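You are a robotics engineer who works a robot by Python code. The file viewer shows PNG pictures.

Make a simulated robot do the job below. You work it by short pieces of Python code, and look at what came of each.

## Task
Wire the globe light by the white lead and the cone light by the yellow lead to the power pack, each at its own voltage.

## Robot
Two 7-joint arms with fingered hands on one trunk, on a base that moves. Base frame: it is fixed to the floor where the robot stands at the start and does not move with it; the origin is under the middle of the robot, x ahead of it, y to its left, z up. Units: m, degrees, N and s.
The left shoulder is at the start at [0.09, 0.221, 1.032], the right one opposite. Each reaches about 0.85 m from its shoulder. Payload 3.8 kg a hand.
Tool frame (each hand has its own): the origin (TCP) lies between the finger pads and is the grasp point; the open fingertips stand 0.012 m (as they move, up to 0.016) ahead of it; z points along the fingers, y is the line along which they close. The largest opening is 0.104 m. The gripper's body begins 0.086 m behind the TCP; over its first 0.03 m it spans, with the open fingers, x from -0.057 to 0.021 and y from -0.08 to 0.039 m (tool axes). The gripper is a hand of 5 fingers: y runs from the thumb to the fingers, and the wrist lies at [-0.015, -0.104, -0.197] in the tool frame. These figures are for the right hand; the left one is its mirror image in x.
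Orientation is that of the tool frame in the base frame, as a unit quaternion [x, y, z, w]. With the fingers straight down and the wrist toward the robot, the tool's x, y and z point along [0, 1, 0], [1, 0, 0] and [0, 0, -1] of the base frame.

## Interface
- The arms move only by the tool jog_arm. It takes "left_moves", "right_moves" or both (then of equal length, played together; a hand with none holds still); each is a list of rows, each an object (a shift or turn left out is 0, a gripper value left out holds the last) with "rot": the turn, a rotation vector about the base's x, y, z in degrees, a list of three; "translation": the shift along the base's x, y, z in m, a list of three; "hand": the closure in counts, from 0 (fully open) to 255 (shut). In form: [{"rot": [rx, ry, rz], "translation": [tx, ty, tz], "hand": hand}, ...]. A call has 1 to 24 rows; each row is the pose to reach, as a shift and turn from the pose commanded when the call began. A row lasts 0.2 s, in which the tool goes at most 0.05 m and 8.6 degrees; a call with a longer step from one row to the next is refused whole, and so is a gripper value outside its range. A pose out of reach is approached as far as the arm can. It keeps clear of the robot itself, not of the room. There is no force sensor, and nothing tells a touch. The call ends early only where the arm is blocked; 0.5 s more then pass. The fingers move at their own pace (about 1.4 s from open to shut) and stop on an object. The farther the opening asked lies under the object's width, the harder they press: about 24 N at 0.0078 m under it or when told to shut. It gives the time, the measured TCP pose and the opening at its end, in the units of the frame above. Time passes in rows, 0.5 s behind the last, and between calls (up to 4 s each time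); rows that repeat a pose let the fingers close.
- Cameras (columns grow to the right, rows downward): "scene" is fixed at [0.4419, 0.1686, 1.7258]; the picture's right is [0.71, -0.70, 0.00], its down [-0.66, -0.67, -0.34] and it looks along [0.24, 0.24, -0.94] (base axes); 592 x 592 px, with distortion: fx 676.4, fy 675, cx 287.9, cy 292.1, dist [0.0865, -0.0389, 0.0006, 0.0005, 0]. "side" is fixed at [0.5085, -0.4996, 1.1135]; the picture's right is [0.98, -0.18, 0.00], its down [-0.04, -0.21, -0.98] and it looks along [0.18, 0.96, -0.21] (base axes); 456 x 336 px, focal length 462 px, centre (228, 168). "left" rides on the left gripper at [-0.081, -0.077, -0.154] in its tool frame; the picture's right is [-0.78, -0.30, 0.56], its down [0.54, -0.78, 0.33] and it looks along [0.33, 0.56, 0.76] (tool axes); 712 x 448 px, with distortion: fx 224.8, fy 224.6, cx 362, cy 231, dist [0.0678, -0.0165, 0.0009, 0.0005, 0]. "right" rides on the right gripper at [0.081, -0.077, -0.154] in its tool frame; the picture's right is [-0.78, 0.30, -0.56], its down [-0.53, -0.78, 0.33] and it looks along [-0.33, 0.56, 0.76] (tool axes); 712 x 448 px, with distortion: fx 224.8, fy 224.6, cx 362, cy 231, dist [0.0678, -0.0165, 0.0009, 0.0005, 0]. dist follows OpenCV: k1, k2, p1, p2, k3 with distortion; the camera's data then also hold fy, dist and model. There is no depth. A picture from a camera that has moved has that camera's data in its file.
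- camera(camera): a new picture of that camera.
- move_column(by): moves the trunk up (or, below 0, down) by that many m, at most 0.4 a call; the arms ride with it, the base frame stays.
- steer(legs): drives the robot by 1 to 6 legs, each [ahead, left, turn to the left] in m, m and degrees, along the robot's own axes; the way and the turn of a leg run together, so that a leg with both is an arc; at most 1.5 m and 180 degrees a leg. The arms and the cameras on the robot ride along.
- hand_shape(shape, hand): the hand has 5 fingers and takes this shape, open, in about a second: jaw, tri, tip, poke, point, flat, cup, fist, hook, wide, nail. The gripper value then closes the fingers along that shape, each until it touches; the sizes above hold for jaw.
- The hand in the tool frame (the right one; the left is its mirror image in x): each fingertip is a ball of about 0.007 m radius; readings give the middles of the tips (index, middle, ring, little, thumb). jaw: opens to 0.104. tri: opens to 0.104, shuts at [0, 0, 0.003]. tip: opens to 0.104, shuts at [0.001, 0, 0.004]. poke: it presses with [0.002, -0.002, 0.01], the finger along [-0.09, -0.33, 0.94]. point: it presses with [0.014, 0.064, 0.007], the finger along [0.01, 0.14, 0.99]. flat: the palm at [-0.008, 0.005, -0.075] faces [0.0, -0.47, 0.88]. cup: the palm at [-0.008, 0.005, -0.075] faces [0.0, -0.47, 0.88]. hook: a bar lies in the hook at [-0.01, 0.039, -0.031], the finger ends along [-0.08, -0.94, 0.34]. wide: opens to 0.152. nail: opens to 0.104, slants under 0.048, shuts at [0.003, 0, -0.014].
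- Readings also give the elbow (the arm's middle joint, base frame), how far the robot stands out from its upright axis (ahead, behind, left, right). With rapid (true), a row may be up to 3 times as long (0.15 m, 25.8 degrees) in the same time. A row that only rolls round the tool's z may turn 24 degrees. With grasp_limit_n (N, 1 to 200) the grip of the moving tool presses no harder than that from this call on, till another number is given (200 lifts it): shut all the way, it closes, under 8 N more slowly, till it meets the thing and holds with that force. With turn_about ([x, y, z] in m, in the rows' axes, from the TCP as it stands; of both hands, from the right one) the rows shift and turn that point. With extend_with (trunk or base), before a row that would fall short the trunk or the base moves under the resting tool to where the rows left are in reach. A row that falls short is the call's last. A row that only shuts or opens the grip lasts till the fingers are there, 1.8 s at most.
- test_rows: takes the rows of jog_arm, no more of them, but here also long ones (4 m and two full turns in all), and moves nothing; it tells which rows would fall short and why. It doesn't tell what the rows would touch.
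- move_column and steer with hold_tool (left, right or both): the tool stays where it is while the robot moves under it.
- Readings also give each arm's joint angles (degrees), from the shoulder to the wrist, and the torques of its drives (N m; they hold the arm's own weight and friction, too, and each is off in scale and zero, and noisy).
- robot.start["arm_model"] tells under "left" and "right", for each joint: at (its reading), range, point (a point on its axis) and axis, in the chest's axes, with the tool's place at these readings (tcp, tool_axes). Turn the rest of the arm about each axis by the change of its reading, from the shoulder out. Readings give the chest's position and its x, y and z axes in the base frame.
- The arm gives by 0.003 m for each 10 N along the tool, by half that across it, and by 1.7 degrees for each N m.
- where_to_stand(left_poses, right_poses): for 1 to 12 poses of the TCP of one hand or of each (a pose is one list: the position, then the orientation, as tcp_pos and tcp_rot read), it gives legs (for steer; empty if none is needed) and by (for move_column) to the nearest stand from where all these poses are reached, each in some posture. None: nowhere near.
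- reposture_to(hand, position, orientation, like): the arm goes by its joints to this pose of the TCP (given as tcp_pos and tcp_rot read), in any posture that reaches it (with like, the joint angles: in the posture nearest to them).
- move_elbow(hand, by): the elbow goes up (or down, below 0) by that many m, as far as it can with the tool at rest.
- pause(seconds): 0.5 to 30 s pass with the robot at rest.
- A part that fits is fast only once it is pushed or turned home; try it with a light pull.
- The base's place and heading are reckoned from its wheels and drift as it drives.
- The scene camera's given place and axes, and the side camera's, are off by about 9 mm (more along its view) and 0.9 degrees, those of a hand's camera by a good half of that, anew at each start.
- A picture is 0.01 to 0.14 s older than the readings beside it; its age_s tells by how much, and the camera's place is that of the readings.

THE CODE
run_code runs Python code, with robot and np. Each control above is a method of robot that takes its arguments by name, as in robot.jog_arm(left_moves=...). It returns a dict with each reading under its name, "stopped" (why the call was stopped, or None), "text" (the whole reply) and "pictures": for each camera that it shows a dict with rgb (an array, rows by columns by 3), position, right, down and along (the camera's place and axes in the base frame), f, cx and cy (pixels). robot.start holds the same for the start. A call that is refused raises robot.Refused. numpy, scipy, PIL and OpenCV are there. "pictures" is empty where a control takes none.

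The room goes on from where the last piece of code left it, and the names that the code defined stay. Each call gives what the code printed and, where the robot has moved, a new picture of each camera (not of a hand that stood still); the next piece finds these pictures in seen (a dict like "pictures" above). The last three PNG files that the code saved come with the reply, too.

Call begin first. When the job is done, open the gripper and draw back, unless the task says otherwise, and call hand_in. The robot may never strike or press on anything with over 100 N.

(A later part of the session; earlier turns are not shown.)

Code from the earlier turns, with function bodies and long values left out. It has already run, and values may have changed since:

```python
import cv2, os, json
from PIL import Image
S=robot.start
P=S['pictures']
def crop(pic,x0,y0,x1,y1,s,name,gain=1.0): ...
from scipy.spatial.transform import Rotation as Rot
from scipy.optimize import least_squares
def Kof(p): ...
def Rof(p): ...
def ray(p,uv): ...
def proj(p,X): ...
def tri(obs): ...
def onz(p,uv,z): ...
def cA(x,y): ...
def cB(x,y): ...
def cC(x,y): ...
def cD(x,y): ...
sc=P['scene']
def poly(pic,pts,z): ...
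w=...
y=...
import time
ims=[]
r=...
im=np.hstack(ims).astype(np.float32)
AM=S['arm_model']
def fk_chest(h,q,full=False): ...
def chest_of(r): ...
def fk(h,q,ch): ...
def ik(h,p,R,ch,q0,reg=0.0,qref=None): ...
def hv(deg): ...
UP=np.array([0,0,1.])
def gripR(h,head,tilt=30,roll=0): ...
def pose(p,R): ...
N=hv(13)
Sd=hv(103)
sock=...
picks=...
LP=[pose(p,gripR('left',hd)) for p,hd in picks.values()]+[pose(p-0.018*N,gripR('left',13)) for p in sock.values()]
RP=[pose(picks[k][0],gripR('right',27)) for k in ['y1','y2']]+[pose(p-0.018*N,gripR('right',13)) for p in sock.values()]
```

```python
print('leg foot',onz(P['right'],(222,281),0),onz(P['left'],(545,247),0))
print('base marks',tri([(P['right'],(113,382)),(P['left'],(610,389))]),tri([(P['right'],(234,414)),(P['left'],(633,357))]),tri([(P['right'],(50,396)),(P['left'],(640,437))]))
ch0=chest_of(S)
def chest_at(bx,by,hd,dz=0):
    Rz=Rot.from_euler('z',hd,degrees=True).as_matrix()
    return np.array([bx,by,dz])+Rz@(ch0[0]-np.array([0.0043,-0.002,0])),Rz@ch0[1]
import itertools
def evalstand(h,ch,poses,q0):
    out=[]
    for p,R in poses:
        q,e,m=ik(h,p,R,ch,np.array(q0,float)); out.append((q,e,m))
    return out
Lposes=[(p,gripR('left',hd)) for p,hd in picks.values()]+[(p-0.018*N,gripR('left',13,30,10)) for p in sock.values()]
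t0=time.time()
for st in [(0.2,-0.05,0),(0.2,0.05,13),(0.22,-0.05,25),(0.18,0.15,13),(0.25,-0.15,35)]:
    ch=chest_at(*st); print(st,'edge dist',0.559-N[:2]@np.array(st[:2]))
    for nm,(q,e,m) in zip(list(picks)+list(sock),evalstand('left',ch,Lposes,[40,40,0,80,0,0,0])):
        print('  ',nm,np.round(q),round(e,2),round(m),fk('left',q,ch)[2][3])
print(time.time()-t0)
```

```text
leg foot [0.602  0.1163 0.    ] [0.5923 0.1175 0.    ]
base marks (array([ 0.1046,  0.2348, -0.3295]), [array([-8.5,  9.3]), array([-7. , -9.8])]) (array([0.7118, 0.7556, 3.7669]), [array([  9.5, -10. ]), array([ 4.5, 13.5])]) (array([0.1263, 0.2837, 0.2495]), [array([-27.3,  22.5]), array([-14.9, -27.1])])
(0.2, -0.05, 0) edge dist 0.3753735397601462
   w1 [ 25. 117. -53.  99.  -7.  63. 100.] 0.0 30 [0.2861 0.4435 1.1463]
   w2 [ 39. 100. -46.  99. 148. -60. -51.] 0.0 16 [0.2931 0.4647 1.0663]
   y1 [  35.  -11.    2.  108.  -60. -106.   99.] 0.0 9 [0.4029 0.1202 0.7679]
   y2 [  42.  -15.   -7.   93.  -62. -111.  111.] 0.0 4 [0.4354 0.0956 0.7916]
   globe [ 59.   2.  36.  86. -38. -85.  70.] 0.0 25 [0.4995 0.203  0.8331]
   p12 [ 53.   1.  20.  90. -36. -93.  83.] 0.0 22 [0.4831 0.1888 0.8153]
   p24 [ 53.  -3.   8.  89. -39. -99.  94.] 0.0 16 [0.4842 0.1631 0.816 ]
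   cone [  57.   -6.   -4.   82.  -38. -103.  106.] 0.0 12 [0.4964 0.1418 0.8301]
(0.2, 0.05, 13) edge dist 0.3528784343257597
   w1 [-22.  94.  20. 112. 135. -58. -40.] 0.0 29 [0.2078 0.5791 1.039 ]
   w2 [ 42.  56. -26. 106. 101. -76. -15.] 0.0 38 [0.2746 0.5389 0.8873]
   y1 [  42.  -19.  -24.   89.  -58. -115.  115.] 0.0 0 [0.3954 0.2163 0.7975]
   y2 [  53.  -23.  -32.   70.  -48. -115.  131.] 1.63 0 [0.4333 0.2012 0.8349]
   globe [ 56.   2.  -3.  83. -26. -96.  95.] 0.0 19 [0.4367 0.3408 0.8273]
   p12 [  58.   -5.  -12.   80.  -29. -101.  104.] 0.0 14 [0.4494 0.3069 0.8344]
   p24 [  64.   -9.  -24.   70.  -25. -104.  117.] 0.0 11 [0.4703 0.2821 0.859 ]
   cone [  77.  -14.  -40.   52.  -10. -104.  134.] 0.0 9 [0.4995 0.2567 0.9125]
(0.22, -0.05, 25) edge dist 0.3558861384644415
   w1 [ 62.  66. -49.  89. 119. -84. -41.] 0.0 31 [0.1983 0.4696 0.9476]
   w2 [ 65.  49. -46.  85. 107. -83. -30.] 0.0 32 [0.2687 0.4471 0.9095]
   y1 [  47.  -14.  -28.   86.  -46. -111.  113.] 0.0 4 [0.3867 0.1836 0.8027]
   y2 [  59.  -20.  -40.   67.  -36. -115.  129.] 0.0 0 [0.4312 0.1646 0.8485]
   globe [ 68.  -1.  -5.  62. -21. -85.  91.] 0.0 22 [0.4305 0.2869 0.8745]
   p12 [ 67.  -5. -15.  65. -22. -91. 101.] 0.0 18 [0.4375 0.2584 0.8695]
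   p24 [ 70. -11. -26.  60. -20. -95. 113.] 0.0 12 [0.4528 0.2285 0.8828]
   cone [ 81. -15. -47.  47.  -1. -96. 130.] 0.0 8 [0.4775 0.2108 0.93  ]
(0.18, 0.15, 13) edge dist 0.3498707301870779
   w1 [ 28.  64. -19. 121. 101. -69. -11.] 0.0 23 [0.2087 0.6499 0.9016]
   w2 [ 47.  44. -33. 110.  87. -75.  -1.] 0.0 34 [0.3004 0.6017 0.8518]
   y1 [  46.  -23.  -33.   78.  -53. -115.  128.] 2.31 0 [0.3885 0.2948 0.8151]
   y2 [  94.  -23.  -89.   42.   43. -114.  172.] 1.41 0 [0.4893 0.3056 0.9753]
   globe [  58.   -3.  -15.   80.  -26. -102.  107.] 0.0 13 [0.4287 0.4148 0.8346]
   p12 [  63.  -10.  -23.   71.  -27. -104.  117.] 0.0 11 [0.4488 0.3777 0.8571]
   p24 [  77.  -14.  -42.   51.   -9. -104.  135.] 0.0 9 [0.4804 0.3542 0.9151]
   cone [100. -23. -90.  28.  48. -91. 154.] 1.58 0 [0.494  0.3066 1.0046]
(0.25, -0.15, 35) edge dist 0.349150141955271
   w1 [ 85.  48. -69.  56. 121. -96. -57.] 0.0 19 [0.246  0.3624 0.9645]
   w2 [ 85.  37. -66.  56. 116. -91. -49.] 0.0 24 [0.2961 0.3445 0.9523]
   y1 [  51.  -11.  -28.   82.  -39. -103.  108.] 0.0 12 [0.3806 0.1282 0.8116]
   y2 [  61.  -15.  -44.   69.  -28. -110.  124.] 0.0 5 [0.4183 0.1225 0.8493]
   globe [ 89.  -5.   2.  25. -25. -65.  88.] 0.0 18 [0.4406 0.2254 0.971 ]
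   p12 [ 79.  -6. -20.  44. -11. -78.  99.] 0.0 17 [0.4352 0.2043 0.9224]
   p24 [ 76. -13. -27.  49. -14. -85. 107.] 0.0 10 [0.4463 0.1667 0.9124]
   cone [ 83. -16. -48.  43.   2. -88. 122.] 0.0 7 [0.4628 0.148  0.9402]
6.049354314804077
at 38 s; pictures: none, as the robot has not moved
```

```python
def G(h,head,tilt=38,roll=0):
    # plug points to the little finger side; tilt leans the fingers toward the plug's direction
    p=hv(head); t=np.radians(tilt)
    z=-UP*np.cos(t)+p*np.sin(t); f=p*np.cos(t)+UP*np.sin(t)
    x=-f if h=='right' else f
    R=np.stack([x,np.cross(z,x),z],1)
    sg=1 if h=='left' else -1
    return Rot.from_rotvec(p*np.radians(roll)*sg).as_matrix()@R
print(G('right',13)@np.array([-0.015,-0.104,-0.197]),G('right',13,38,15)@np.array([-0.015,-0.104,-0.197]),G('right',13)@np.array([0.081,-0.077,-0.154]))
Rposes=[(picks['w1'][0],G('right',230,0)),(picks['w2'][0],G('right',230,0)),(picks['w1'][0],G('right',230,35)),(picks['w2'][0],G('right',230,35)),(picks['y1'][0],G('right',27)),(picks['y2'][0],G('right',27))]+[(p-0.018*N,G('right',13)) for p in sock.values()]
names=['w1_0','w2_0','w1_35','w2_35','y1','y2']+list(sock)
for st in [(0.14,0.25,13,0),(0.12,0.35,13,0),(0.12,0.35,0,0),(0.14,0.25,13,0.1),(0.1,0.45,0,0.05)]:
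    ch=chest_at(*st); print(st,'edge dist',0.559-N[:2]@np.array(st[:2]))
    for nm,(q,e,m) in zip(names,evalstand('right',ch,Rposes,[40,40,0,80,-60,60,0])):
        print('  ',nm,np.round(q),round(e,2),round(m),fk('right',q,ch)[2][3])
```

```text
[-0.0833 -0.126   0.1645] [-0.0936 -0.081   0.1858] [-0.1373 -0.1107  0.0715]
(0.14, 0.25, 13, 0) edge dist 0.36635042734410084
   w1_0 [  18.  -23.  -50.  111.  -61. -115.   68.] 2.85 0 [0.2659 0.1929 0.7721]
   w2_0 [  27.  -23.  -34.  109.  -57. -115.   58.] 0.45 0 [0.315  0.1984 0.7786]
   w1_35 [  19.  -23.  -48.  101.  -70. -115.   47.] 10.72 0 [0.2728 0.1938 0.7725]
   w2_35 [  32.  -23.  -33.   94.  -68. -115.   39.] 7.39 0 [0.3334 0.2024 0.7847]
   y1 [  53.   42.  -37.  103. -101.   61.   97.] 0.0 41 [ 0.4643 -0.0861  0.8609]
   y2 [ 52.  49. -31.  94. -87.  64.  82.] 0.0 50 [ 0.4545 -0.1185  0.8815]
   globe [  79.    7.  -55.   64. -122.   52.  119.] 0.0 30 [0.5364 0.1061 0.9137]
   p12 [  72.   17.  -45.   74. -119.   58.  111.] 0.0 40 [0.5282 0.0459 0.888 ]
   p24 [  71.   31.  -45.   78. -106.   57.  103.] 0.0 54 [ 0.5219 -0.0237  0.899 ]
   cone [ 69.  39. -38.  75. -97.  61.  91.] 0.0 54 [ 0.5084 -0.0623  0.9033]
(0.12, 0.35, 13, 0) edge dist 0.36334272320541905
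   w1_0 [  13.  -23.  -39.  123.  -67. -115.   52.] 0.02 0 [0.2321 0.2861 0.7693]
   w2_0 [  24.  -16.  -24.  122.  -53. -114.   46.] 0.0 1 [0.2961 0.2588 0.7602]
   w1_35 [  16.  -23.  -38.  109.  -80. -115.   33.] 6.67 0 [0.2446 0.2885 0.7699]
   w2_35 [  32.  -23.  -21.   99.  -75. -115.   26.] 3.26 0 [0.3182 0.2982 0.7835]
   y1 [ 46.  52. -27. 100. -88.  64.  84.] 0.0 44 [ 0.4161 -0.0338  0.8788]
   y2 [ 52.  59. -31.  85. -73.  67.  67.] 0.0 48 [ 0.4196 -0.0548  0.9142]
   globe [  70.   18.  -43.   75. -120.   59.  111.] 0.0 41 [0.5048 0.1427 0.8824]
   p12 [  71.   32.  -44.   78. -106.   58.  103.] 0.0 55 [0.5001 0.0742 0.897 ]
   p24 [ 70.  42. -42.  75. -93.  59.  91.] 0.0 56 [0.4869 0.0258 0.9124]
   cone [ 76.  50. -50.  66. -76.  60.  76.] 0.0 55 [ 0.4807 -0.0068  0.9448]
(0.12, 0.35, 0, 0) edge dist 0.36334272320541905
   w1_0 [  19.  -23.  -49.  113.  -59. -115.   56.] 0.58 0 [0.2345 0.2658 0.7725]
   w2_0 [  32.  -16.  -36.  110.  -45. -115.   52.] 0.0 0 [0.3023 0.2305 0.773 ]
   w1_35 [  20.  -23.  -50.  101.  -71. -115.   37.] 7.61 0 [0.2412 0.2659 0.7734]
   w2_35 [  36.  -23.  -35.   90.  -64. -115.   33.] 4.66 0 [0.316  0.2608 0.7927]
   y1 [ 62.  32. -40.  87. -93.  69.  81.] 0.0 46 [ 0.4041 -0.0095  0.8677]
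   y2 [ 69.  37. -42.  71. -82.  73.  66.] 0.0 42 [ 0.4131 -0.0279  0.8986]
   globe [  81.   -2.  -52.   54. -114.   54.  101.] 0.0 21 [0.4754 0.1641 0.9215]
   p12 [  78.    9.  -48.   59. -107.   59.   93.] 0.0 32 [0.4727 0.109  0.9127]
   p24 [ 79.  17. -45.  56. -98.  63.  83.] 0.0 40 [0.4687 0.0638 0.9209]
   cone [ 85.  23. -50.  44. -84.  65.  69.] 0.0 42 [0.4709 0.0372 0.9493]
(0.14, 0.25, 13, 0.1) edge dist 0.36635042734410084
   w1_0 [  20.  -19.  -48.   97.  -52. -114.   82.] 0.0 1 [0.2801 0.1781 0.8649]
   w2_0 [  24.  -13.  -37.  101.  -46. -109.   73.] 0.0 6 [0.3146 0.1503 0.8569]
   w1_35 [  23.  -23.  -43.   85.  -57. -115.   61.] 7.21 0 [0.2938 0.197  0.8751]
   w2_35 [  35.  -23.  -30.   76.  -58. -115.   54.] 3.77 0 [0.3486 0.2044 0.8902]
   y1 [  43.   36.  -36.   94. -104.   55.   85.] 0.0 50 [ 0.4364 -0.0691  0.9227]
   y2 [ 43.  41. -28.  85. -92.  61.  70.] 0.0 54 [ 0.4351 -0.0937  0.9386]
   globe [  72.    4.  -56.   55. -122.   42.  111.] 0.0 27 [0.5161 0.1174 0.98  ]
   p12 [  68.   18.  -53.   66. -115.   45.  105.] 0.0 41 [0.5162 0.0444 0.9685]
   p24 [  64.   29.  -47.   70. -104.   48.   93.] 0.0 52 [ 0.5058 -0.0139  0.9679]
   cone [ 61.  35. -38.  67. -96.  54.  80.] 0.0 58 [ 0.4945 -0.0472  0.9698]
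(0.1, 0.45, 0, 0.05) edge dist 0.36033501906673726
   w1_0 [  13.  -12.  -37.  123.  -50. -107.   51.] 0.0 8 [0.1922 0.3097 0.7989]
   w2_0 [  25.   -6.  -23.  116.  -36. -104.   48.] 0.0 11 [0.2563 0.2753 0.8003]
   w1_35 [  22.  -23.  -35.   98.  -72. -115.   32.] 1.82 0 [0.2345 0.3607 0.8229]
   w2_35 [  38.  -18.  -24.   87.  -62. -115.   30.] 0.0 0 [0.312  0.3335 0.8375]
   y1 [ 60.  38. -38.  75. -83.  71.  62.] 0.0 44 [0.3676 0.0645 0.923 ]
   y2 [ 73.  37. -45.  48. -74.  79.  45.] 0.0 36 [0.4021 0.0718 0.9643]
   globe [  74.    9.  -48.   57. -107.   55.   88.] 0.0 32 [0.4433 0.2087 0.9434]
   p12 [ 77.  18. -50.  53. -93.  57.  78.] 0.0 41 [0.4431 0.162  0.9595]
   p24 [ 82.  22. -52.  40. -81.  63.  62.] 0.0 38 [0.4478 0.1423 0.9849]
   cone [ 92.  18. -49.  11. -76.  70.  42.] 1.12 9 [0.4661 0.1647 1.0277]
at 38 s; pictures: none, as the robot has not moved
```

```python
r=robot.move_column(by=0.1); print(r['stopped'],r['chest position'],r['chest axes'],r['left_tcp_pos'],r['right_tcp_pos'])
r=robot.steer(legs=[[0.125,0.28,0],[0,0,13]]); print(r['text'])
```

```text
None [0.0116, 0.0004, 1.1516] [[0.9898, 0.0, -0.1423], [0.0, 1.0, -0.0002], [0.1423, 0.0002, 0.9898]] [0.4093, 0.4348, 1.1399] [0.4621, 0.0138, 1.1808]
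clock: 43.1
left_tcp_pos: [0.4225, 0.7892, 1.1422]
left_tcp_rot: [0.621, 0.784, 0.0, -0.001]
left_finger_gap: 0.1038
left_shape: jaw
left_fingertips: [[-0.0054, 0.0584, 0.0038], [0.0102, 0.0587, 0.0044], [0.0282, 0.0599, 0.0], [0.0429, 0.0574, -0.0189], [-0.0004, -0.0591, 0.0023]]
left_joint angles: [29.3, 72.1, 26.9, 113.1, 77.7, -105.8, 14.8]
left_joint torques: [8.53, 12.07, 5.46, 0.64, -0.02, 0.97, 0.14]
left_elbow: [0.1098, 0.7855, 1.0815]
right_tcp_pos: [0.5684, 0.3904, 1.1823]
right_tcp_rot: [0.621, 0.784, 0.001, 0.0]
right_finger_gap: 0.1013
right_shape: jaw
right_fingertips: [[0.0062, 0.0589, 0.0026], [-0.0107, 0.0581, 0.004], [-0.0282, 0.0589, -0.0003], [-0.0429, 0.0567, -0.0182], [-0.0004, -0.0607, 0.0021]]
right_joint angles: [119.2, 22.0, -72.4, 100.8, -102.8, 103.6, -104.9]
right_joint torques: [12.24, 1.57, 7.13, -1.63, -0.79, -0.25, -0.03]
right_elbow: [0.4982, 0.0458, 1.2555]
trunk travel left (down, up): [-0.224, 0.232]
robot x, y, heading: [0.1257, 0.27, 13.4]
stands out: [0.537, 0.375, 0.571, 0.371]
chest position: [0.1353, 0.2743, 1.151]
chest axes: [[0.9634, 0.2273, -0.1423], [-0.2296, 0.9733, 0.0002], [0.1386, 0.0325, 0.9898]]
at 43 s; pictures: scene, right, left, side
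```

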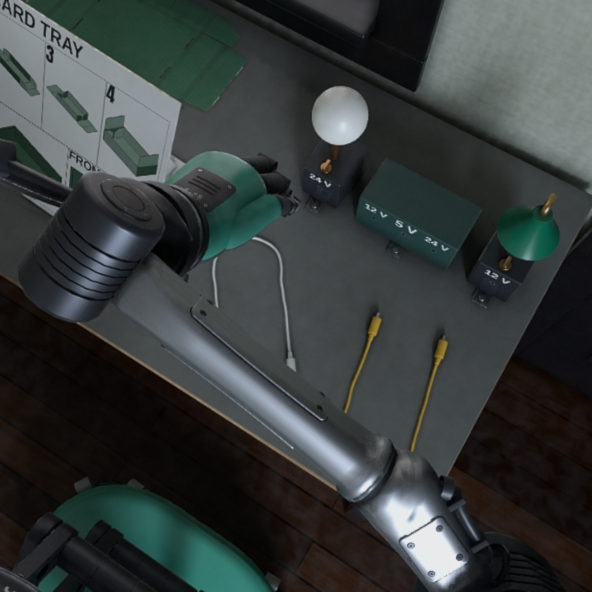

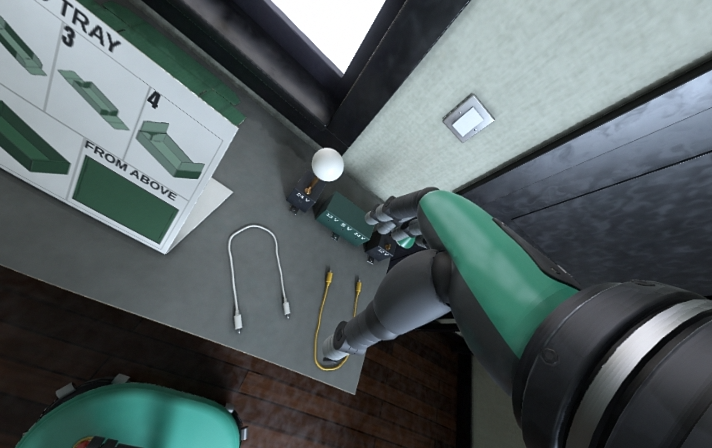

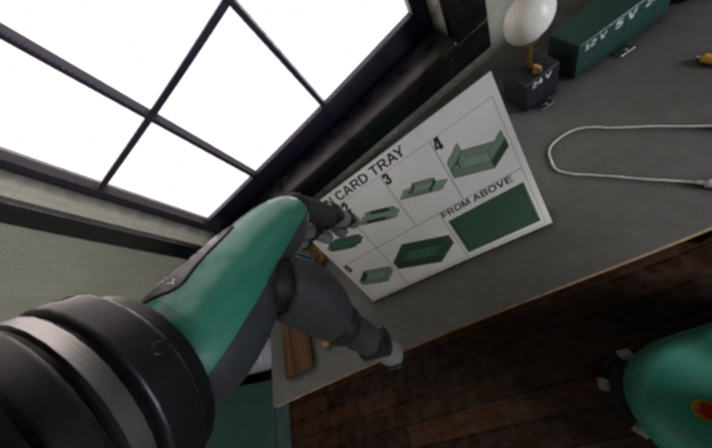

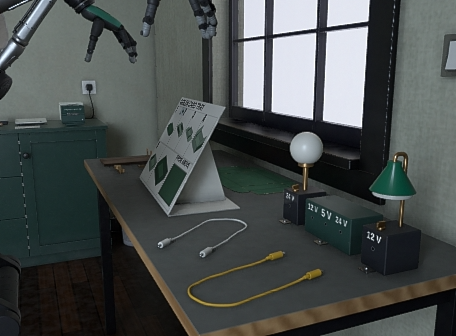

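```python
ST={'r':r}
def Rq(q): return Rot.from_quat(q).as_matrix()
def cur(h): 
    r=ST['r']; return np.array(r[h+'_tcp_pos']),Rq(r[h+'_tcp_rot'])
CMD={h:cur(h) for h in ['left','right']}
def sync(h): CMD[h]=cur(h)
def mkrows(p0,R0,p1,R1,step=0.03,rs=6,nmin=1):
    rv=Rot.from_matrix(R1@R0.T).as_rotvec(); d=p1-p0
    n=max(nmin,int(np.ceil(np.linalg.norm(d)/step)),int(np.ceil(np.degrees(np.linalg.norm(rv))/rs)))
    return [(p0+d*(i+1)/n,Rot.from_rotvec(rv*(i+1)/n).as_matrix()@R0) for i in range(n)]
def torows(h,ps):
    p0,R0=CMD[h]
    return [{'translation':[float(x) for x in p-p0],'rot':[float(x) for x in np.degrees(Rot.from_matrix(R@R0.T).as_rotvec())]} for p,R in ps]
def play(h,ps,**kw):
    for i in range(0,len(ps),20):
        seg=ps[i:i+20]
        r=robot.jog_arm(**{h+'_moves':torows(h,seg)},**kw); ST['r']=r; CMD[h]=seg[-1]
        if r['stopped']:
            print('STOPPED',r['stopped']); sync(h); return r
    return r
def goto(h,p=None,R=None,step=0.03,rs=6,quiet=False,**kw):
    p0,R0=CMD[h]; p=p0 if p is None else np.array(p,float); R=R0 if R is None else R
    r=play(h,mkrows(p0,R0,p,R,step,rs),**kw)
    pm,Rm=cur(h)
    if not quiet: print(h,'at',pm,'err mm',np.round((pm-p)*1000,1),'deg',np.round(np.degrees(Rot.from_matrix(Rm@R.T).as_rotvec()),2),'q',r[h+'_joint angles'],'elbow',r[h+'_elbow'],'gap',r[h+'_finger_gap'])
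    return r
def test(h,wps,rs=8,step=0.045):
    p0,R0=CMD[h]; ps=[]
    for p,R in wps: ps+=mkrows(p0,R0,np.array(p),R,step,rs); p0,R0=np.array(p),R
    if len(ps)>24: ps=[ps[int(round(i))] for i in np.linspace(0,len(ps)-1,24)]
    print(robot.test_rows(**{h+'_moves':torows(h,ps)})['text'])
def grip(h,c,**kw):
    r=robot.jog_arm(**{h+'_moves':[{'hand':int(c)}]},**kw); ST['r']=r
    print(h,'gap',r[h+'_finger_gap'],'tips',r[h+'_fingertips'][0],r[h+'_fingertips'][4],r['stopped']); return r
O=np.array([0.8643,0.355,0.0])
def T(n,s,z): return O+n*N+s*Sd+z*UP
def toT(p): p=np.array(p)-O; return np.array([p@N,p@Sd,p[...,2]]).T
LOG=[]
def snap(c,tag=''):
    rr=robot.camera(camera=c); p=rr['pictures'][c]; p=dict(p); p['cam']=c;p['tag']=tag
    for h in ['left','right']:
        p[h+'_pose']=cur(h); p[h+'_q']=ST['r'][h+'_joint angles']; p[h+'_tips']=np.array(ST['r'][h+'_fingertips'])
    p['chest']=chest_of(ST['r'])
    LOG.append(p); p['id']=len(LOG)-1; return p
print(robot.camera(camera='right')['text'])
for h in ['left','right']:
    p,R,pts=fk(h,r[h+'_joint angles'],chest_of(r)); print(p-cur(h)[0])
test('right',[(T(-0.2,-0.05,1.0),G('right',13))])
print(ik('right',T(-0.2,-0.05,1.0),G('right',13),chest_of(r),np.array([60,30,-45,80,-100,55,95.])))
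print(ik('right',T(-0.2,-0.05,1.0),G('right',13),chest_of(r),np.array(r['right_joint angles'])))
```

```text
taken
[-0.0008 -0.0005 -0.0004]
[ 0.0009 -0.0006 -0.0008]
right hand would fall short: row 9, 10, 11, 12 (row 9: joint 7 at its end (1 is at the shoulder); short by 0.017 m and 7.0 degrees; another posture of the arm reaches the last pose; with extend_with the robot looks for a place from which the rows are in reach)
right fingertips at the last pose, as now bent (base frame): [[0.665, 0.318, 0.994], [0.678, 0.321, 1.004], [0.689, 0.324, 1.017], [0.691, 0.321, 1.041], [0.696, 0.203, 0.999]]
(array([ 62.093 ,  57.7979, -44.9924, 116.0844, -99.9607,  58.6135, 125.9055]), np.float64(5.9993347215493634e-05), np.float64(27.915644732930787))
(array([ 147.04  ,   50.7221, -147.    ,  123.2278, -131.2681,   11.7147, -172.    ]), np.float64(3.8895477194974477), np.float64(2.000888343900442e-11))
at 43 s; pictures: scene, side
```

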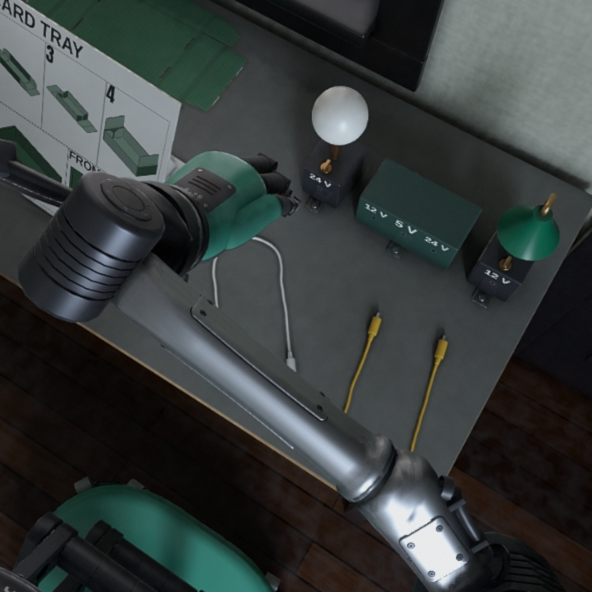

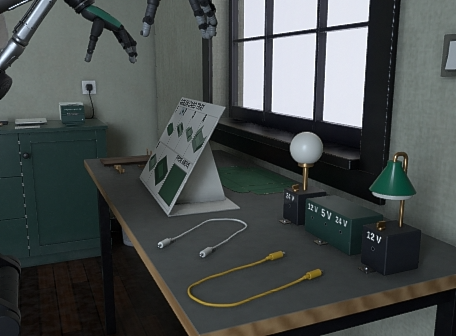

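```python
ch=chest_of(ST['r'])
q0=np.array(ST['r']['right_joint angles'])
for qg in [[62,58,-45,116,80,-58,-54],[62,58,-45,116,-100,58,125]]:
    q1,e,m=ik('right',T(-0.22,-0.08,1.1),G('right',13),ch,np.array(qg,float)); print(q1,e,m)
    for a in np.linspace(0,1,9):
        p,R,pts=fk('right',q0+(q1-q0)*a,ch)
        print('  tcp',toT(p),'cam',toT(p+R@np.array([0.081,-0.077,-0.154])),'wrist',toT(pts[5]),'elbow',toT(pts[3]))
for nm,(q,e,m) in zip(names[4:],evalstand('right',ch,Rposes[4:],[62,40,-45,100,80,-58,-54])):
    print('  ',nm,np.round(q),round(e,2),round(m),toT(fk('right',q,ch)[2][3]))
```

```text
[ 75.3696  62.4407 -42.5792 115.7553  92.9334 -67.7094 -53.3196] 7.492448940095363e-05 28.24470518881529
  tcp [-0.2797  0.1002  1.1815] cam [-0.3572  0.1805  1.3356] wrist [-0.3842  0.0842  1.3786] elbow [-0.4284 -0.2177  1.2548]
  tcp [-0.3497  0.1715  1.1843] cam [-0.3633  0.1567  1.3735] wrist [-0.3648  0.048   1.3702] elbow [-0.4279 -0.2427  1.2289]
  tcp [-0.4047  0.2065  1.2651] cam [-0.3362  0.1056  1.4112] wrist [-0.3483  0.0112  1.3585] elbow [-0.4322 -0.267   1.2036]
  tcp [-0.3942  0.1877  1.3782] cam [-0.2831  0.0379  1.4157] wrist [-0.3353 -0.0254  1.3442] elbow [-0.441  -0.2902  1.1796]
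  tcp [-0.3132  0.1237  1.4533] cam [-0.2325 -0.0287  1.3729] wrist [-0.3263 -0.0612  1.3282] elbow [-0.4541 -0.3123  1.1578]
  tcp [-0.2044  0.0435  1.4417] cam [-0.2148 -0.0793  1.2968] wrist [-0.3214 -0.0956  1.3114] elbow [-0.471  -0.3329  1.1389]
  tcp [-0.1299 -0.0225  1.345 ] cam [-0.2429 -0.1112  1.2203] wrist [-0.3206 -0.128   1.2946] elbow [-0.491  -0.352   1.1237]
  tcp [-0.134  -0.0605  1.2106] cam [-0.3063 -0.1327  1.1744] wrist [-0.3235 -0.1578  1.2788] elbow [-0.5135 -0.3692  1.1127]
  tcp [-0.22 -0.08  1.1 ] cam [-0.3786 -0.157   1.1715] wrist [-0.3296 -0.1844  1.2647] elbow [-0.5377 -0.3845  1.1063]
[ 78.9799  64.0628 -47.0032 115.741  -85.4677  65.6409 126.5312] 0.00013732796821770273 28.25904812009918
  tcp [-0.2797  0.1002  1.1815] cam [-0.3572  0.1805  1.3356] wrist [-0.3842  0.0842  1.3786] elbow [-0.4284 -0.2177  1.2548]
  tcp [-0.2641  0.1057  1.1787] cam [-0.3021  0.1365  1.3626] wrist [-0.3646  0.0477  1.37  ] elbow [-0.4289 -0.2436  1.2306]
  tcp [-0.243   0.0988  1.1813] cam [-0.2543  0.0654  1.3683] wrist [-0.348   0.011   1.3582] elbow [-0.4338 -0.2686  1.2069]
  tcp [-0.2201  0.0775  1.1822] cam [-0.2266 -0.0183  1.3465] wrist [-0.3351 -0.0255  1.344 ] elbow [-0.4432 -0.2925  1.1845]
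  tcp [-0.2007  0.0445  1.176 ] cam [-0.2264 -0.0959  1.3019] wrist [-0.3262 -0.0612  1.3281] elbow [-0.4567 -0.3151  1.1641]
  tcp [-0.1901  0.0057  1.1612] cam [-0.253  -0.1515  1.248 ] wrist [-0.3214 -0.0954  1.3114] elbow [-0.4739 -0.3362  1.1465]
  tcp [-0.1909 -0.0315  1.1401] cam [-0.2969 -0.1773  1.2009] wrist [-0.3206 -0.1277  1.2948] elbow [-0.4942 -0.3555  1.1323]
  tcp [-0.2022 -0.061   1.1178] cam [-0.3435 -0.1756  1.1736] wrist [-0.3235 -0.1575  1.279 ] elbow [-0.5169 -0.3728  1.122 ]
  tcp [-0.22 -0.08  1.1 ] cam [-0.3786 -0.157   1.1715] wrist [-0.3296 -0.1844  1.2647] elbow [-0.5414 -0.3881  1.1161]
   y1 [  44.   36.  -43.   80.   86.  -52. -104.] 0.0 59 [-0.5241 -0.2912  0.9584]
   y2 [  46.   40.  -38.   68.   97.  -60. -120.] 0.0 52 [-0.5232 -0.308   0.9745]
   globe [ 73.  -3. -62.  29.  82. -36. -91.] 0.0 20 [-0.4197 -0.0939  1.0346]
   p12 [ 66.  12. -52.  46.  78. -43. -93.] 0.0 35 [-0.4326 -0.1707  1.0055]
   p24 [  63.   22.  -48.   49.   85.  -48. -102.] 0.0 45 [-0.4475 -0.2234  1.0024]
   cone [  63.   26.  -39.   42.   89.  -56. -115.] 0.0 40 [-0.4538 -0.2465  1.008 ]
at 43 s; pictures: none, as the robot has not moved
```

```python
pp=pose(T(-0.22,-0.08,1.1),G('right',13))
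r=robot.reposture_to(hand='right',position=pp[:3],orientation=pp[3:],like=[79,64,-47,116,-85,66,126]); ST['r']=r; print(r['stopped'],r['right_joint angles'])
r=robot.steer(legs=[[0.04,0.0,0]]); ST['r']=r; print(r['stopped'])
r=robot.hand_shape(shape='tip',hand='right'); ST['r']=r
sync('left');sync('right')
print(r['text'])
```

```text
None [78.9, 64.2, -47.1, 115.8, -85.4, 65.4, 126.5]
None
clock: 49.9
left_tcp_pos: [0.4591, 0.7982, 1.142]
left_tcp_rot: [0.621, 0.784, 0.0, 0.0]
left_finger_gap: 0.1038
left_shape: jaw
left_fingertips: [[-0.0054, 0.0584, 0.0038], [0.0102, 0.0587, 0.0044], [0.0282, 0.0599, 0.0], [0.0429, 0.0574, -0.0189], [-0.0004, -0.0591, 0.0023]]
left_joint angles: [29.3, 72.2, 26.9, 113.1, 77.7, -105.8, 14.8]
left_joint torques: [7.86, 11.41, 5.9, 0.85, -0.09, 0.97, 0.14]
left_elbow: [0.149, 0.7964, 1.0851]
right_tcp_pos: [0.7063, 0.2373, 1.0997]
right_tcp_rot: [-0.108, 0.939, 0.038, 0.325]
right_finger_gap: 0.103
right_shape: tip
right_fingertips: [[0.0013, 0.0572, 0.0031], [-0.0093, -0.0042, -0.043], [-0.0244, -0.0076, -0.0528], [-0.0357, -0.0088, -0.057], [-0.0004, -0.0607, 0.0021]]
right_joint angles: [78.9, 64.3, -47.1, 115.9, -85.4, 65.3, 126.4]
right_joint torques: [10.56, 2.58, 7.53, 0.17, -0.05, -0.97, -0.02]
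right_elbow: [0.4629, -0.1367, 1.1181]
trunk travel left (down, up): [-0.224, 0.232]
robot x, y, heading: [0.1622, 0.2797, 13.5]
stands out: [0.541, 0.349, 0.571, 0.552]
chest position: [0.1736, 0.2836, 1.1524]
chest axes: [[0.9632, 0.2283, -0.1417], [-0.2306, 0.973, 0.0], [0.1379, 0.0327, 0.9899]]
at 50 s; pictures: scene, right, left, side
```

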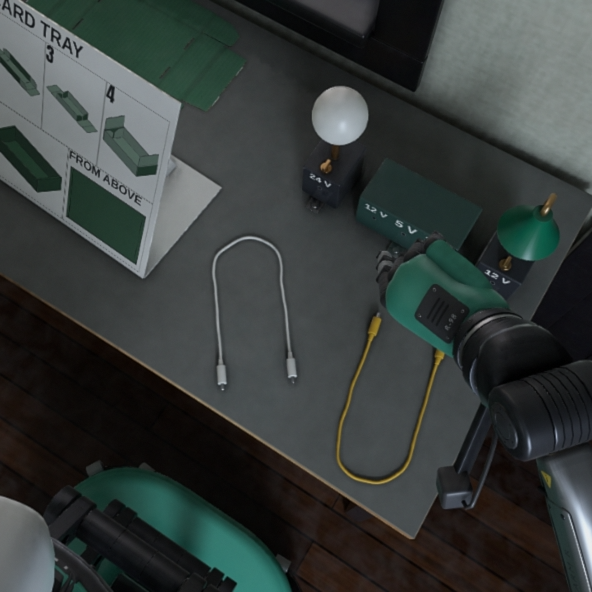

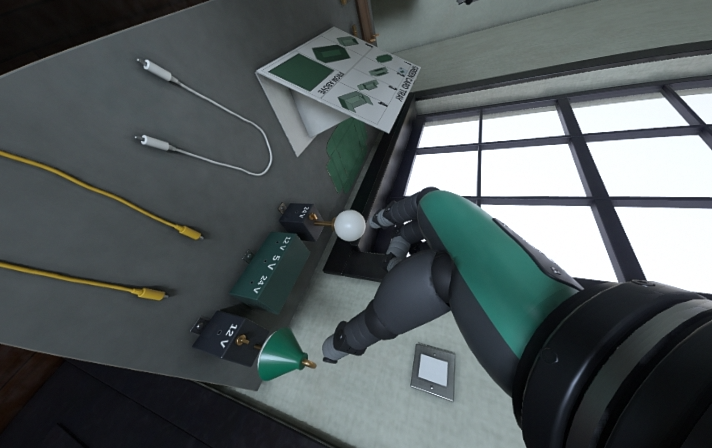

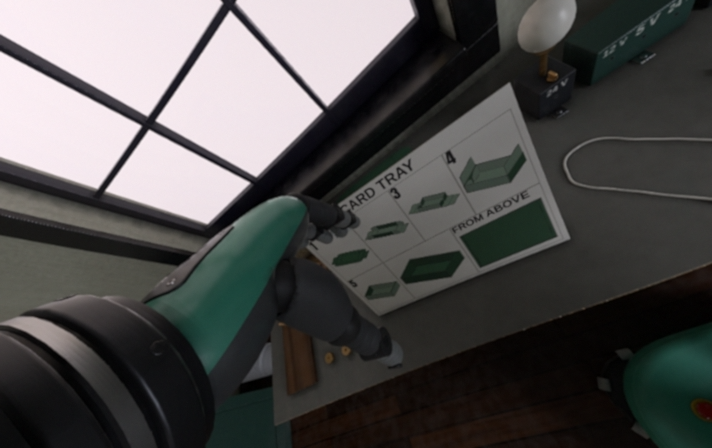

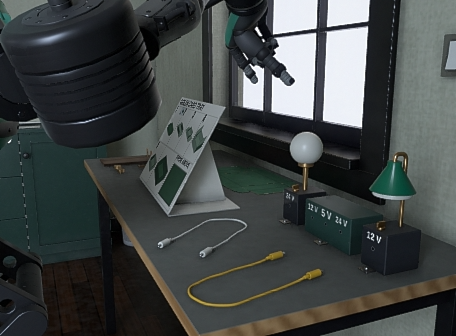

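```python
def hand_pts(h,gap=0.03):
    g=gap/2+0.007
    L=[((0,g,0.004),.007),((0,-g,0.003),.007),((0.004,g+0.014,-0.012),.009),((0.008,g+0.03,-0.04),.011),((0.012,0.035,-0.085),.014),
       ((0.0,-g-0.012,-0.015),.009),((0.003,-g-0.025,-0.045),.012),((0.003,-0.04,-0.075),.018),
       ((-0.01,0.035,-0.028),.011),((-0.01,0.01,-0.03),.01),((-0.028,0.03,-0.036),.011),((-0.046,0.025,-0.048),.011),((-0.04,0.0,-0.048),.01),
       ((-0.045,0.025,-0.09),.014),((-0.017,0.03,-0.09),.016),((-0.042,-0.01,-0.11),.018),((0.005,-0.01,-0.11),.018),((-0.035,-0.05,-0.125),.025),((0,-0.05,-0.125),.025),
       ((-0.015,-0.075,-0.16),.04),((-0.015,-0.104,-0.197),.062),((0.085,-0.085,-0.165),.026),((0.04,-0.09,-0.175),.02)]
    p=np.array([l[0] for l in L]);rr=np.array([l[1] for l in L])
    if h=='left': p=p*np.array([-1,1,1])
    return p,rr
ZT=0.762
def dbox(X,lo,hi):
    d=np.maximum(np.maximum(np.array(lo)-X,X-np.array(hi)),0); return np.linalg.norm(d,axis=1)
def dseg(X,a,b):
    a=np.array(a);b=np.array(b);t=np.clip((X-a)@(b-a)/((b-a)@(b-a)),0,1); return np.linalg.norm(X-a-t[:,None]*(b-a),axis=1)
def obst(X):
    X=toT(X); D={}
    D['table']=dbox(X,(-0.365,-0.23,0.7),(0.24,1.2,ZT))
    D['pack']=dbox(X,(0,-0.082,ZT),(0.085,0.082,0.836))
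    D['gbox']=dbox(X,(0,0.112,ZT),(0.08,0.178,0.838)); D['cbox']=dbox(X,(0,-0.178,ZT),(0.08,-0.112,0.838))
    D['knobs']=np.minimum(dseg(X,(0.016,0.145,0.84),(0.016,0.145,0.848)),dseg(X,(0.016,-0.145,0.84),(0.016,-0.145,0.848)))-0.009
    D['globe']=np.linalg.norm(X-np.array([0.042,0.145,0.935]),axis=1)-0.034
    D['cone']=np.minimum(np.linalg.norm(X-np.array([0.036,-0.146,0.912]),axis=1)-0.042,dseg(X,(0.036,-0.146,0.92),(0.05,-0.146,0.97))-0.015)
    sg=[dseg(X,(-0.26+0.15*a,0.287,ZT+0.272*a),(-0.26+0.15*a,0.8,ZT+0.272*a)) for a in np.linspace(0,1,16)]
    D['sign']=np.min(sg,0)-0.005
    return D
def clear(h,p,R,gap=0.03,skip=0):
    q,rr=hand_pts(h,gap); D=obst(p+q@R.T)
    return {k:round(float((v-rr)[skip:].min()),3) for k,v in D.items()}
def pathclear(h,wps,gap=0.03):
    p0,R0=CMD[h]; m={}
    for p,R in wps:
        for pp,RR in mkrows(p0,R0,np.array(p),R,0.01,3):
            for k,v in clear(h,pp,RR,gap).items(): m[k]=min(m.get(k,9),v)
        p0,R0=np.array(p),R
    return m
for k,p in sock.items(): print(k,clear('right',p-0.016*N,G('right',13),0.014))
grip('right',170)
wp=[(T(-0.1,0.0,0.87),G('right',13))]
print(pathclear('right',wp)); goto('right',*wp[0]); p=snap('right')
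crop(p,150,60,450,400,3.5,'a.png',1.3)
print(p['position'],cur('right')[0]+cur('right')[1]@np.array([0.081,-0.077,-0.154]))
```

```text
globe {'table': 0.03, 'pack': 0.035, 'gbox': 0.006, 'cbox': 0.173, 'knobs': 0.015, 'globe': 0.04, 'cone': 0.148, 'sign': 0.136}
p12 {'table': 0.03, 'pack': 0.006, 'gbox': 0.026, 'cbox': 0.119, 'knobs': 0.052, 'globe': 0.062, 'cone': 0.089, 'sign': 0.212}
p24 {'table': 0.03, 'pack': 0.006, 'gbox': 0.116, 'cbox': 0.035, 'knobs': 0.063, 'globe': 0.142, 'cone': 0.045, 'sign': 0.303}
cone {'table': 0.03, 'pack': 0.026, 'gbox': 0.206, 'cbox': 0.006, 'knobs': 0.015, 'globe': 0.229, 'cone': 0.015, 'sign': 0.393}
right gap 0.0352 tips [0.0011, 0.0226, 0.0027] [-0.0003, -0.0233, 0.0035] None
{'table': 0.098, 'pack': 0.095, 'gbox': 0.129, 'cbox': 0.129, 'knobs': 0.152, 'globe': 0.136, 'cone': 0.134, 'sign': 0.224}
right at [0.7682 0.3334 0.8724] err mm [1.3 0.9 2.4] deg [-0.13  0.02  0.08] q [62.9, 44.9, -62.7, 97.3, -108.3, 43.1, 120.6] elbow [0.4946, -0.06, 1.0256] gap 0.0356
[0.631  0.2218 0.9434] [0.6311 0.2227 0.9442]
at 54 s; pictures: scene, right, side, a.png
```

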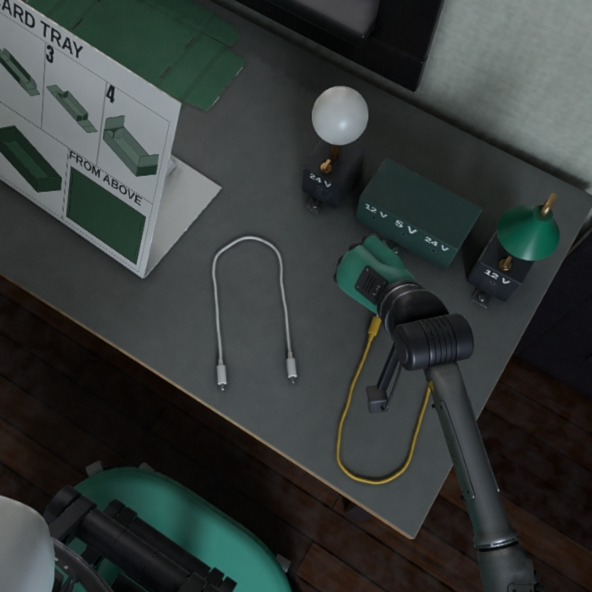

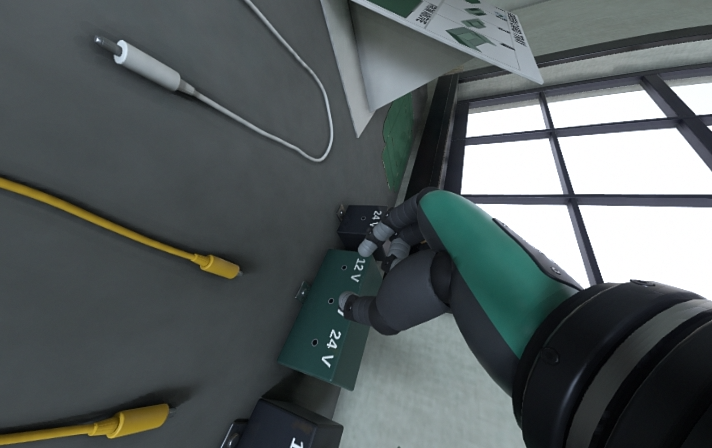

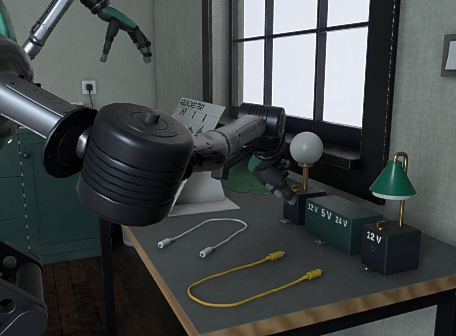

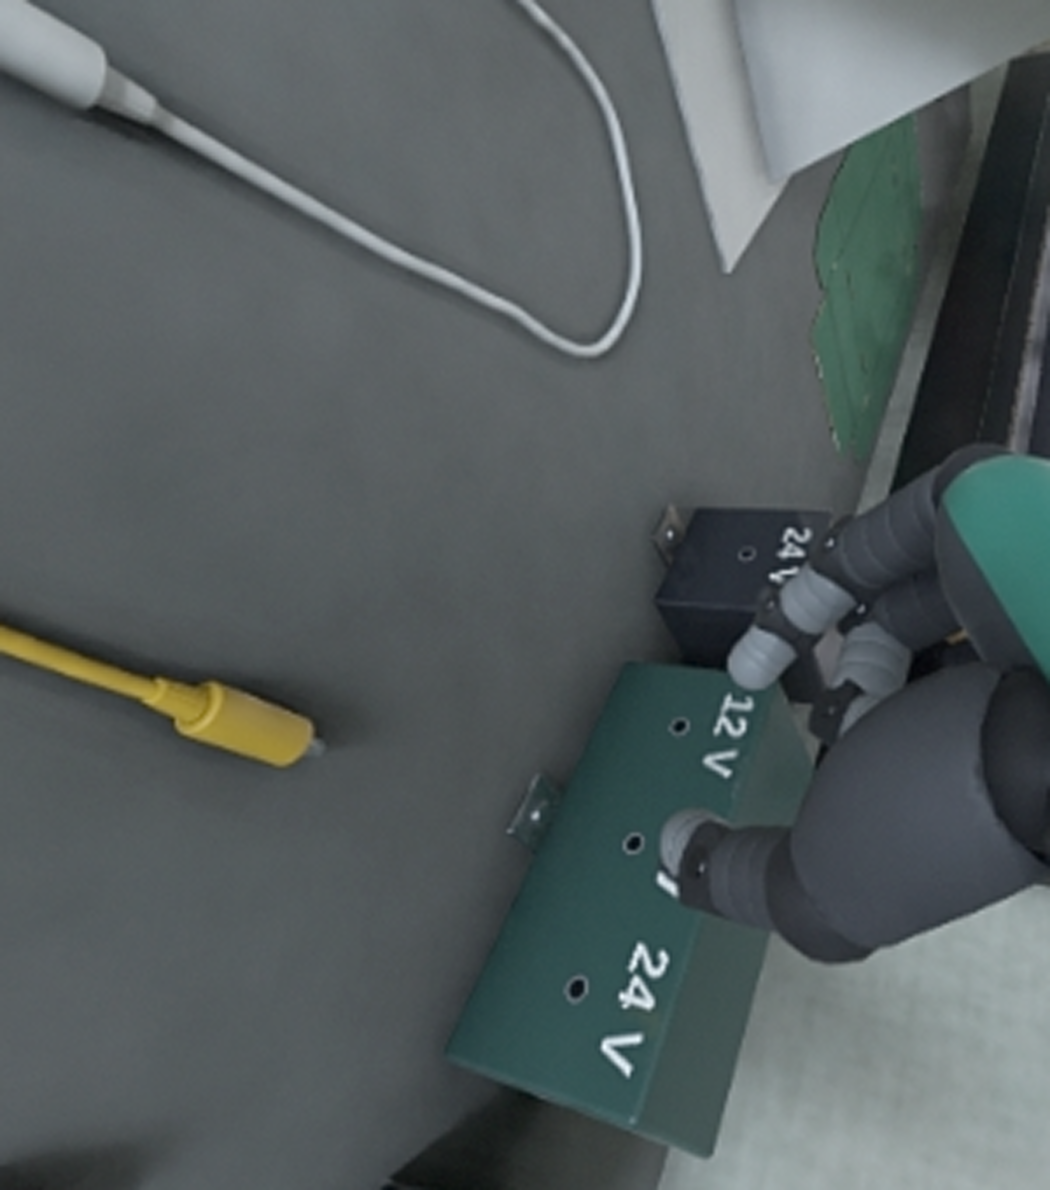

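```python
def rest(t=0.5):
    r=robot.pause(seconds=t); ST['r']=r; return r
_snap=snap
def snap(c,tag=''):
    p=_snap(c,tag)
    for h in ['left','right']: p[h+'_cmd']=CMD[h]
    return p
views=[(-0.06,0.0,0.87,13,38,0),(-0.05,-0.04,0.85,13,38,0),(-0.05,-0.12,0.86,13,38,0),(-0.06,-0.12,0.89,-10,30,0),(-0.08,-0.05,0.9,-10,45,15),(-0.06,0.02,0.88,35,45,0),
(-0.04,0.08,0.87,13,38,0),(-0.05,0.17,0.86,13,38,0),(-0.06,0.15,0.89,35,35,10),(-0.08,0.1,0.9,0,25,20),(-0.14,0.0,0.92,13,50,-15),(-0.12,-0.08,0.86,25,30,20),(-0.03,0.0,0.92,13,55,0),(-0.1,0.0,0.87,13,38,0)]
cal=[]
for n,s,z,hd,tl,rl in views:
    wp=(T(n,s,z),G('right',hd,tl,rl)); c=pathclear('right',[wp],0.036)
    if min(c.values())<0.025: print('skip',n,s,z,c); continue
    r=goto('right',*wp,quiet=True); 
    if r['stopped']: break
    rest(0.6); p=snap('right','cal'); cal.append(p)
    pm,Rm=cur('right'); pf,Rf,_=fk('right',p['right_q'],p['chest'])
    print(p['id'],np.round((pm-wp[0])*1000,1),np.round(np.degrees(Rot.from_matrix(Rm@wp[1].T).as_rotvec()),2),'fk',np.round((pf-wp[0])*1000,1),'cam',np.round(Rm.T@(p['position']-pm)*1000,1),p['right_q'],p['chest'][0])
ims=[p['rgb'][:,100:500] for p in cal]
while len(ims)%5: ims.append(ims[0]*0)
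Image.fromarray(np.vstack([np.hstack(ims[i:i+5]) for i in range(0,len(ims),5)])).save('a.png')
```

```text
1 [ 2.1 -0.   1.2] [-0.13  0.02  0.08] fk [ 0.7 -0.5  1.9] cam [  81.4  -78.4 -153.4] [65.4, 39.1, -62.0, 86.3, -103.5, 44.0, 112.6] [0.1737 0.2837 1.1527]
2 [ 2.2  1.4 -0.5] [-0.13  0.02  0.08] fk [ 1.8 -0.   0.7] cam [  80.4  -77.6 -153.3] [63.0, 40.9, -60.0, 81.6, -96.8, 43.1, 102.3] [0.1737 0.2838 1.1527]
3 [-0.2  0.5 -1.7] [-0.13  0.02  0.08] fk [-1.  -0.4 -0.1] cam [  80.8  -76.5 -153.3] [60.5, 48.6, -54.8, 80.7, -86.2, 46.7, 90.3] [0.1737 0.2837 1.1527]
4 [0.4 0.9 0.3] [-0.27  0.11 -0.06] fk [-0.   0.9  1.2] cam [  81.1  -76.7 -153.2] [67.5, 51.0, -61.0, 91.0, -110.2, 48.4, 138.0] [0.174  0.2837 1.1519]
5 [ 3.1 -0.3 -1.8] [-0.12  0.18  0.05] fk [ 2.3 -1.4  0.4] cam [  81.7  -77.1 -154.5] [70.9, 41.9, -68.5, 101.0, -140.4, 62.3, 153.0] [0.174  0.2838 1.1519]
6 [ 1.8  0.7 -1. ] [-0.07 -0.03 -0.12] fk [ 1.8  1.1 -0.5] cam [  81.3  -76.2 -153.4] [66.8, 36.5, -61.0, 77.4, -78.2, 49.2, 72.9] [0.1747 0.2842 1.1505]
7 [ 0.1 -0.3 -1.8] [ 0.01  0.07 -0.  ] fk [-1.6  0.5 -1.7] cam [  81.4  -76.2 -153.5] [74.4, 27.6, -73.5, 76.9, -106.1, 39.1, 120.9] [0.1733 0.284  1.1517]
8 [1.3 0.5 1.4] [ 0.01  0.07 -0.  ] fk [-0.  1.  1.] cam [  81.2  -76.5 -152.7] [75.1, 14.5, -75.6, 69.7, -116.0, 38.7, 130.7] [0.1732 0.284  1.1517]
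9 [-0.7  0.   0. ] [-0.09  0.21  0.12] fk [-0.4  0.6  0.8] cam [  79.9  -77.  -152.8] [80.5, 13.9, -72.6, 63.9, -94.1, 55.6, 95.6] [0.1732 0.2841 1.1517]
10 [ 0.4 -0.  -1.5] [-0.18 -0.1   0.03] fk [ 1.2 -0.9 -1. ] cam [  79.2  -77.2 -154.3] [89.2, 14.1, -82.7, 71.0, -112.8, 67.4, 149.7] [0.1745 0.2836 1.15  ]
11 [ 0.6  2.2 -1.4] [ 0.04  0.11 -0.07] fk [ 1.1  1.3 -2.6] cam [  80.9  -77.7 -153. ] [70.0, 61.5, -78.6, 114.3, -121.5, 13.5, 142.9] [0.1744 0.2835 1.1503]
12 [-0.2  0.3 -0.1] [-0.22  0.1   0.07] fk [ 1.   0.3 -0.5] cam [  80.5  -77.1 -152.5] [89.9, 51.3, -92.8, 95.7, -91.9, 50.7, 106.8] [0.1747 0.2842 1.1518]
13 [-0.6  0.1 -0.9] [-0.18  0.2  -0.  ] fk [-0.   0.2  0. ] cam [  80.7  -77.5 -154. ] [84.6, 45.3, -87.7, 91.3, -110.0, 20.7, 124.5] [0.1747 0.2837 1.1498]
14 [ 1.7 -0.6  1.6] [-0.21  0.05 -0.08] fk [ 1.8 -1.4  1. ] cam [  81.1  -76.7 -152.2] [83.5, 48.5, -89.5, 97.2, -99.9, 30.0, 126.0] [0.1735 0.2828 1.1525]
at 83 s; pictures: scene, side, a.png
```

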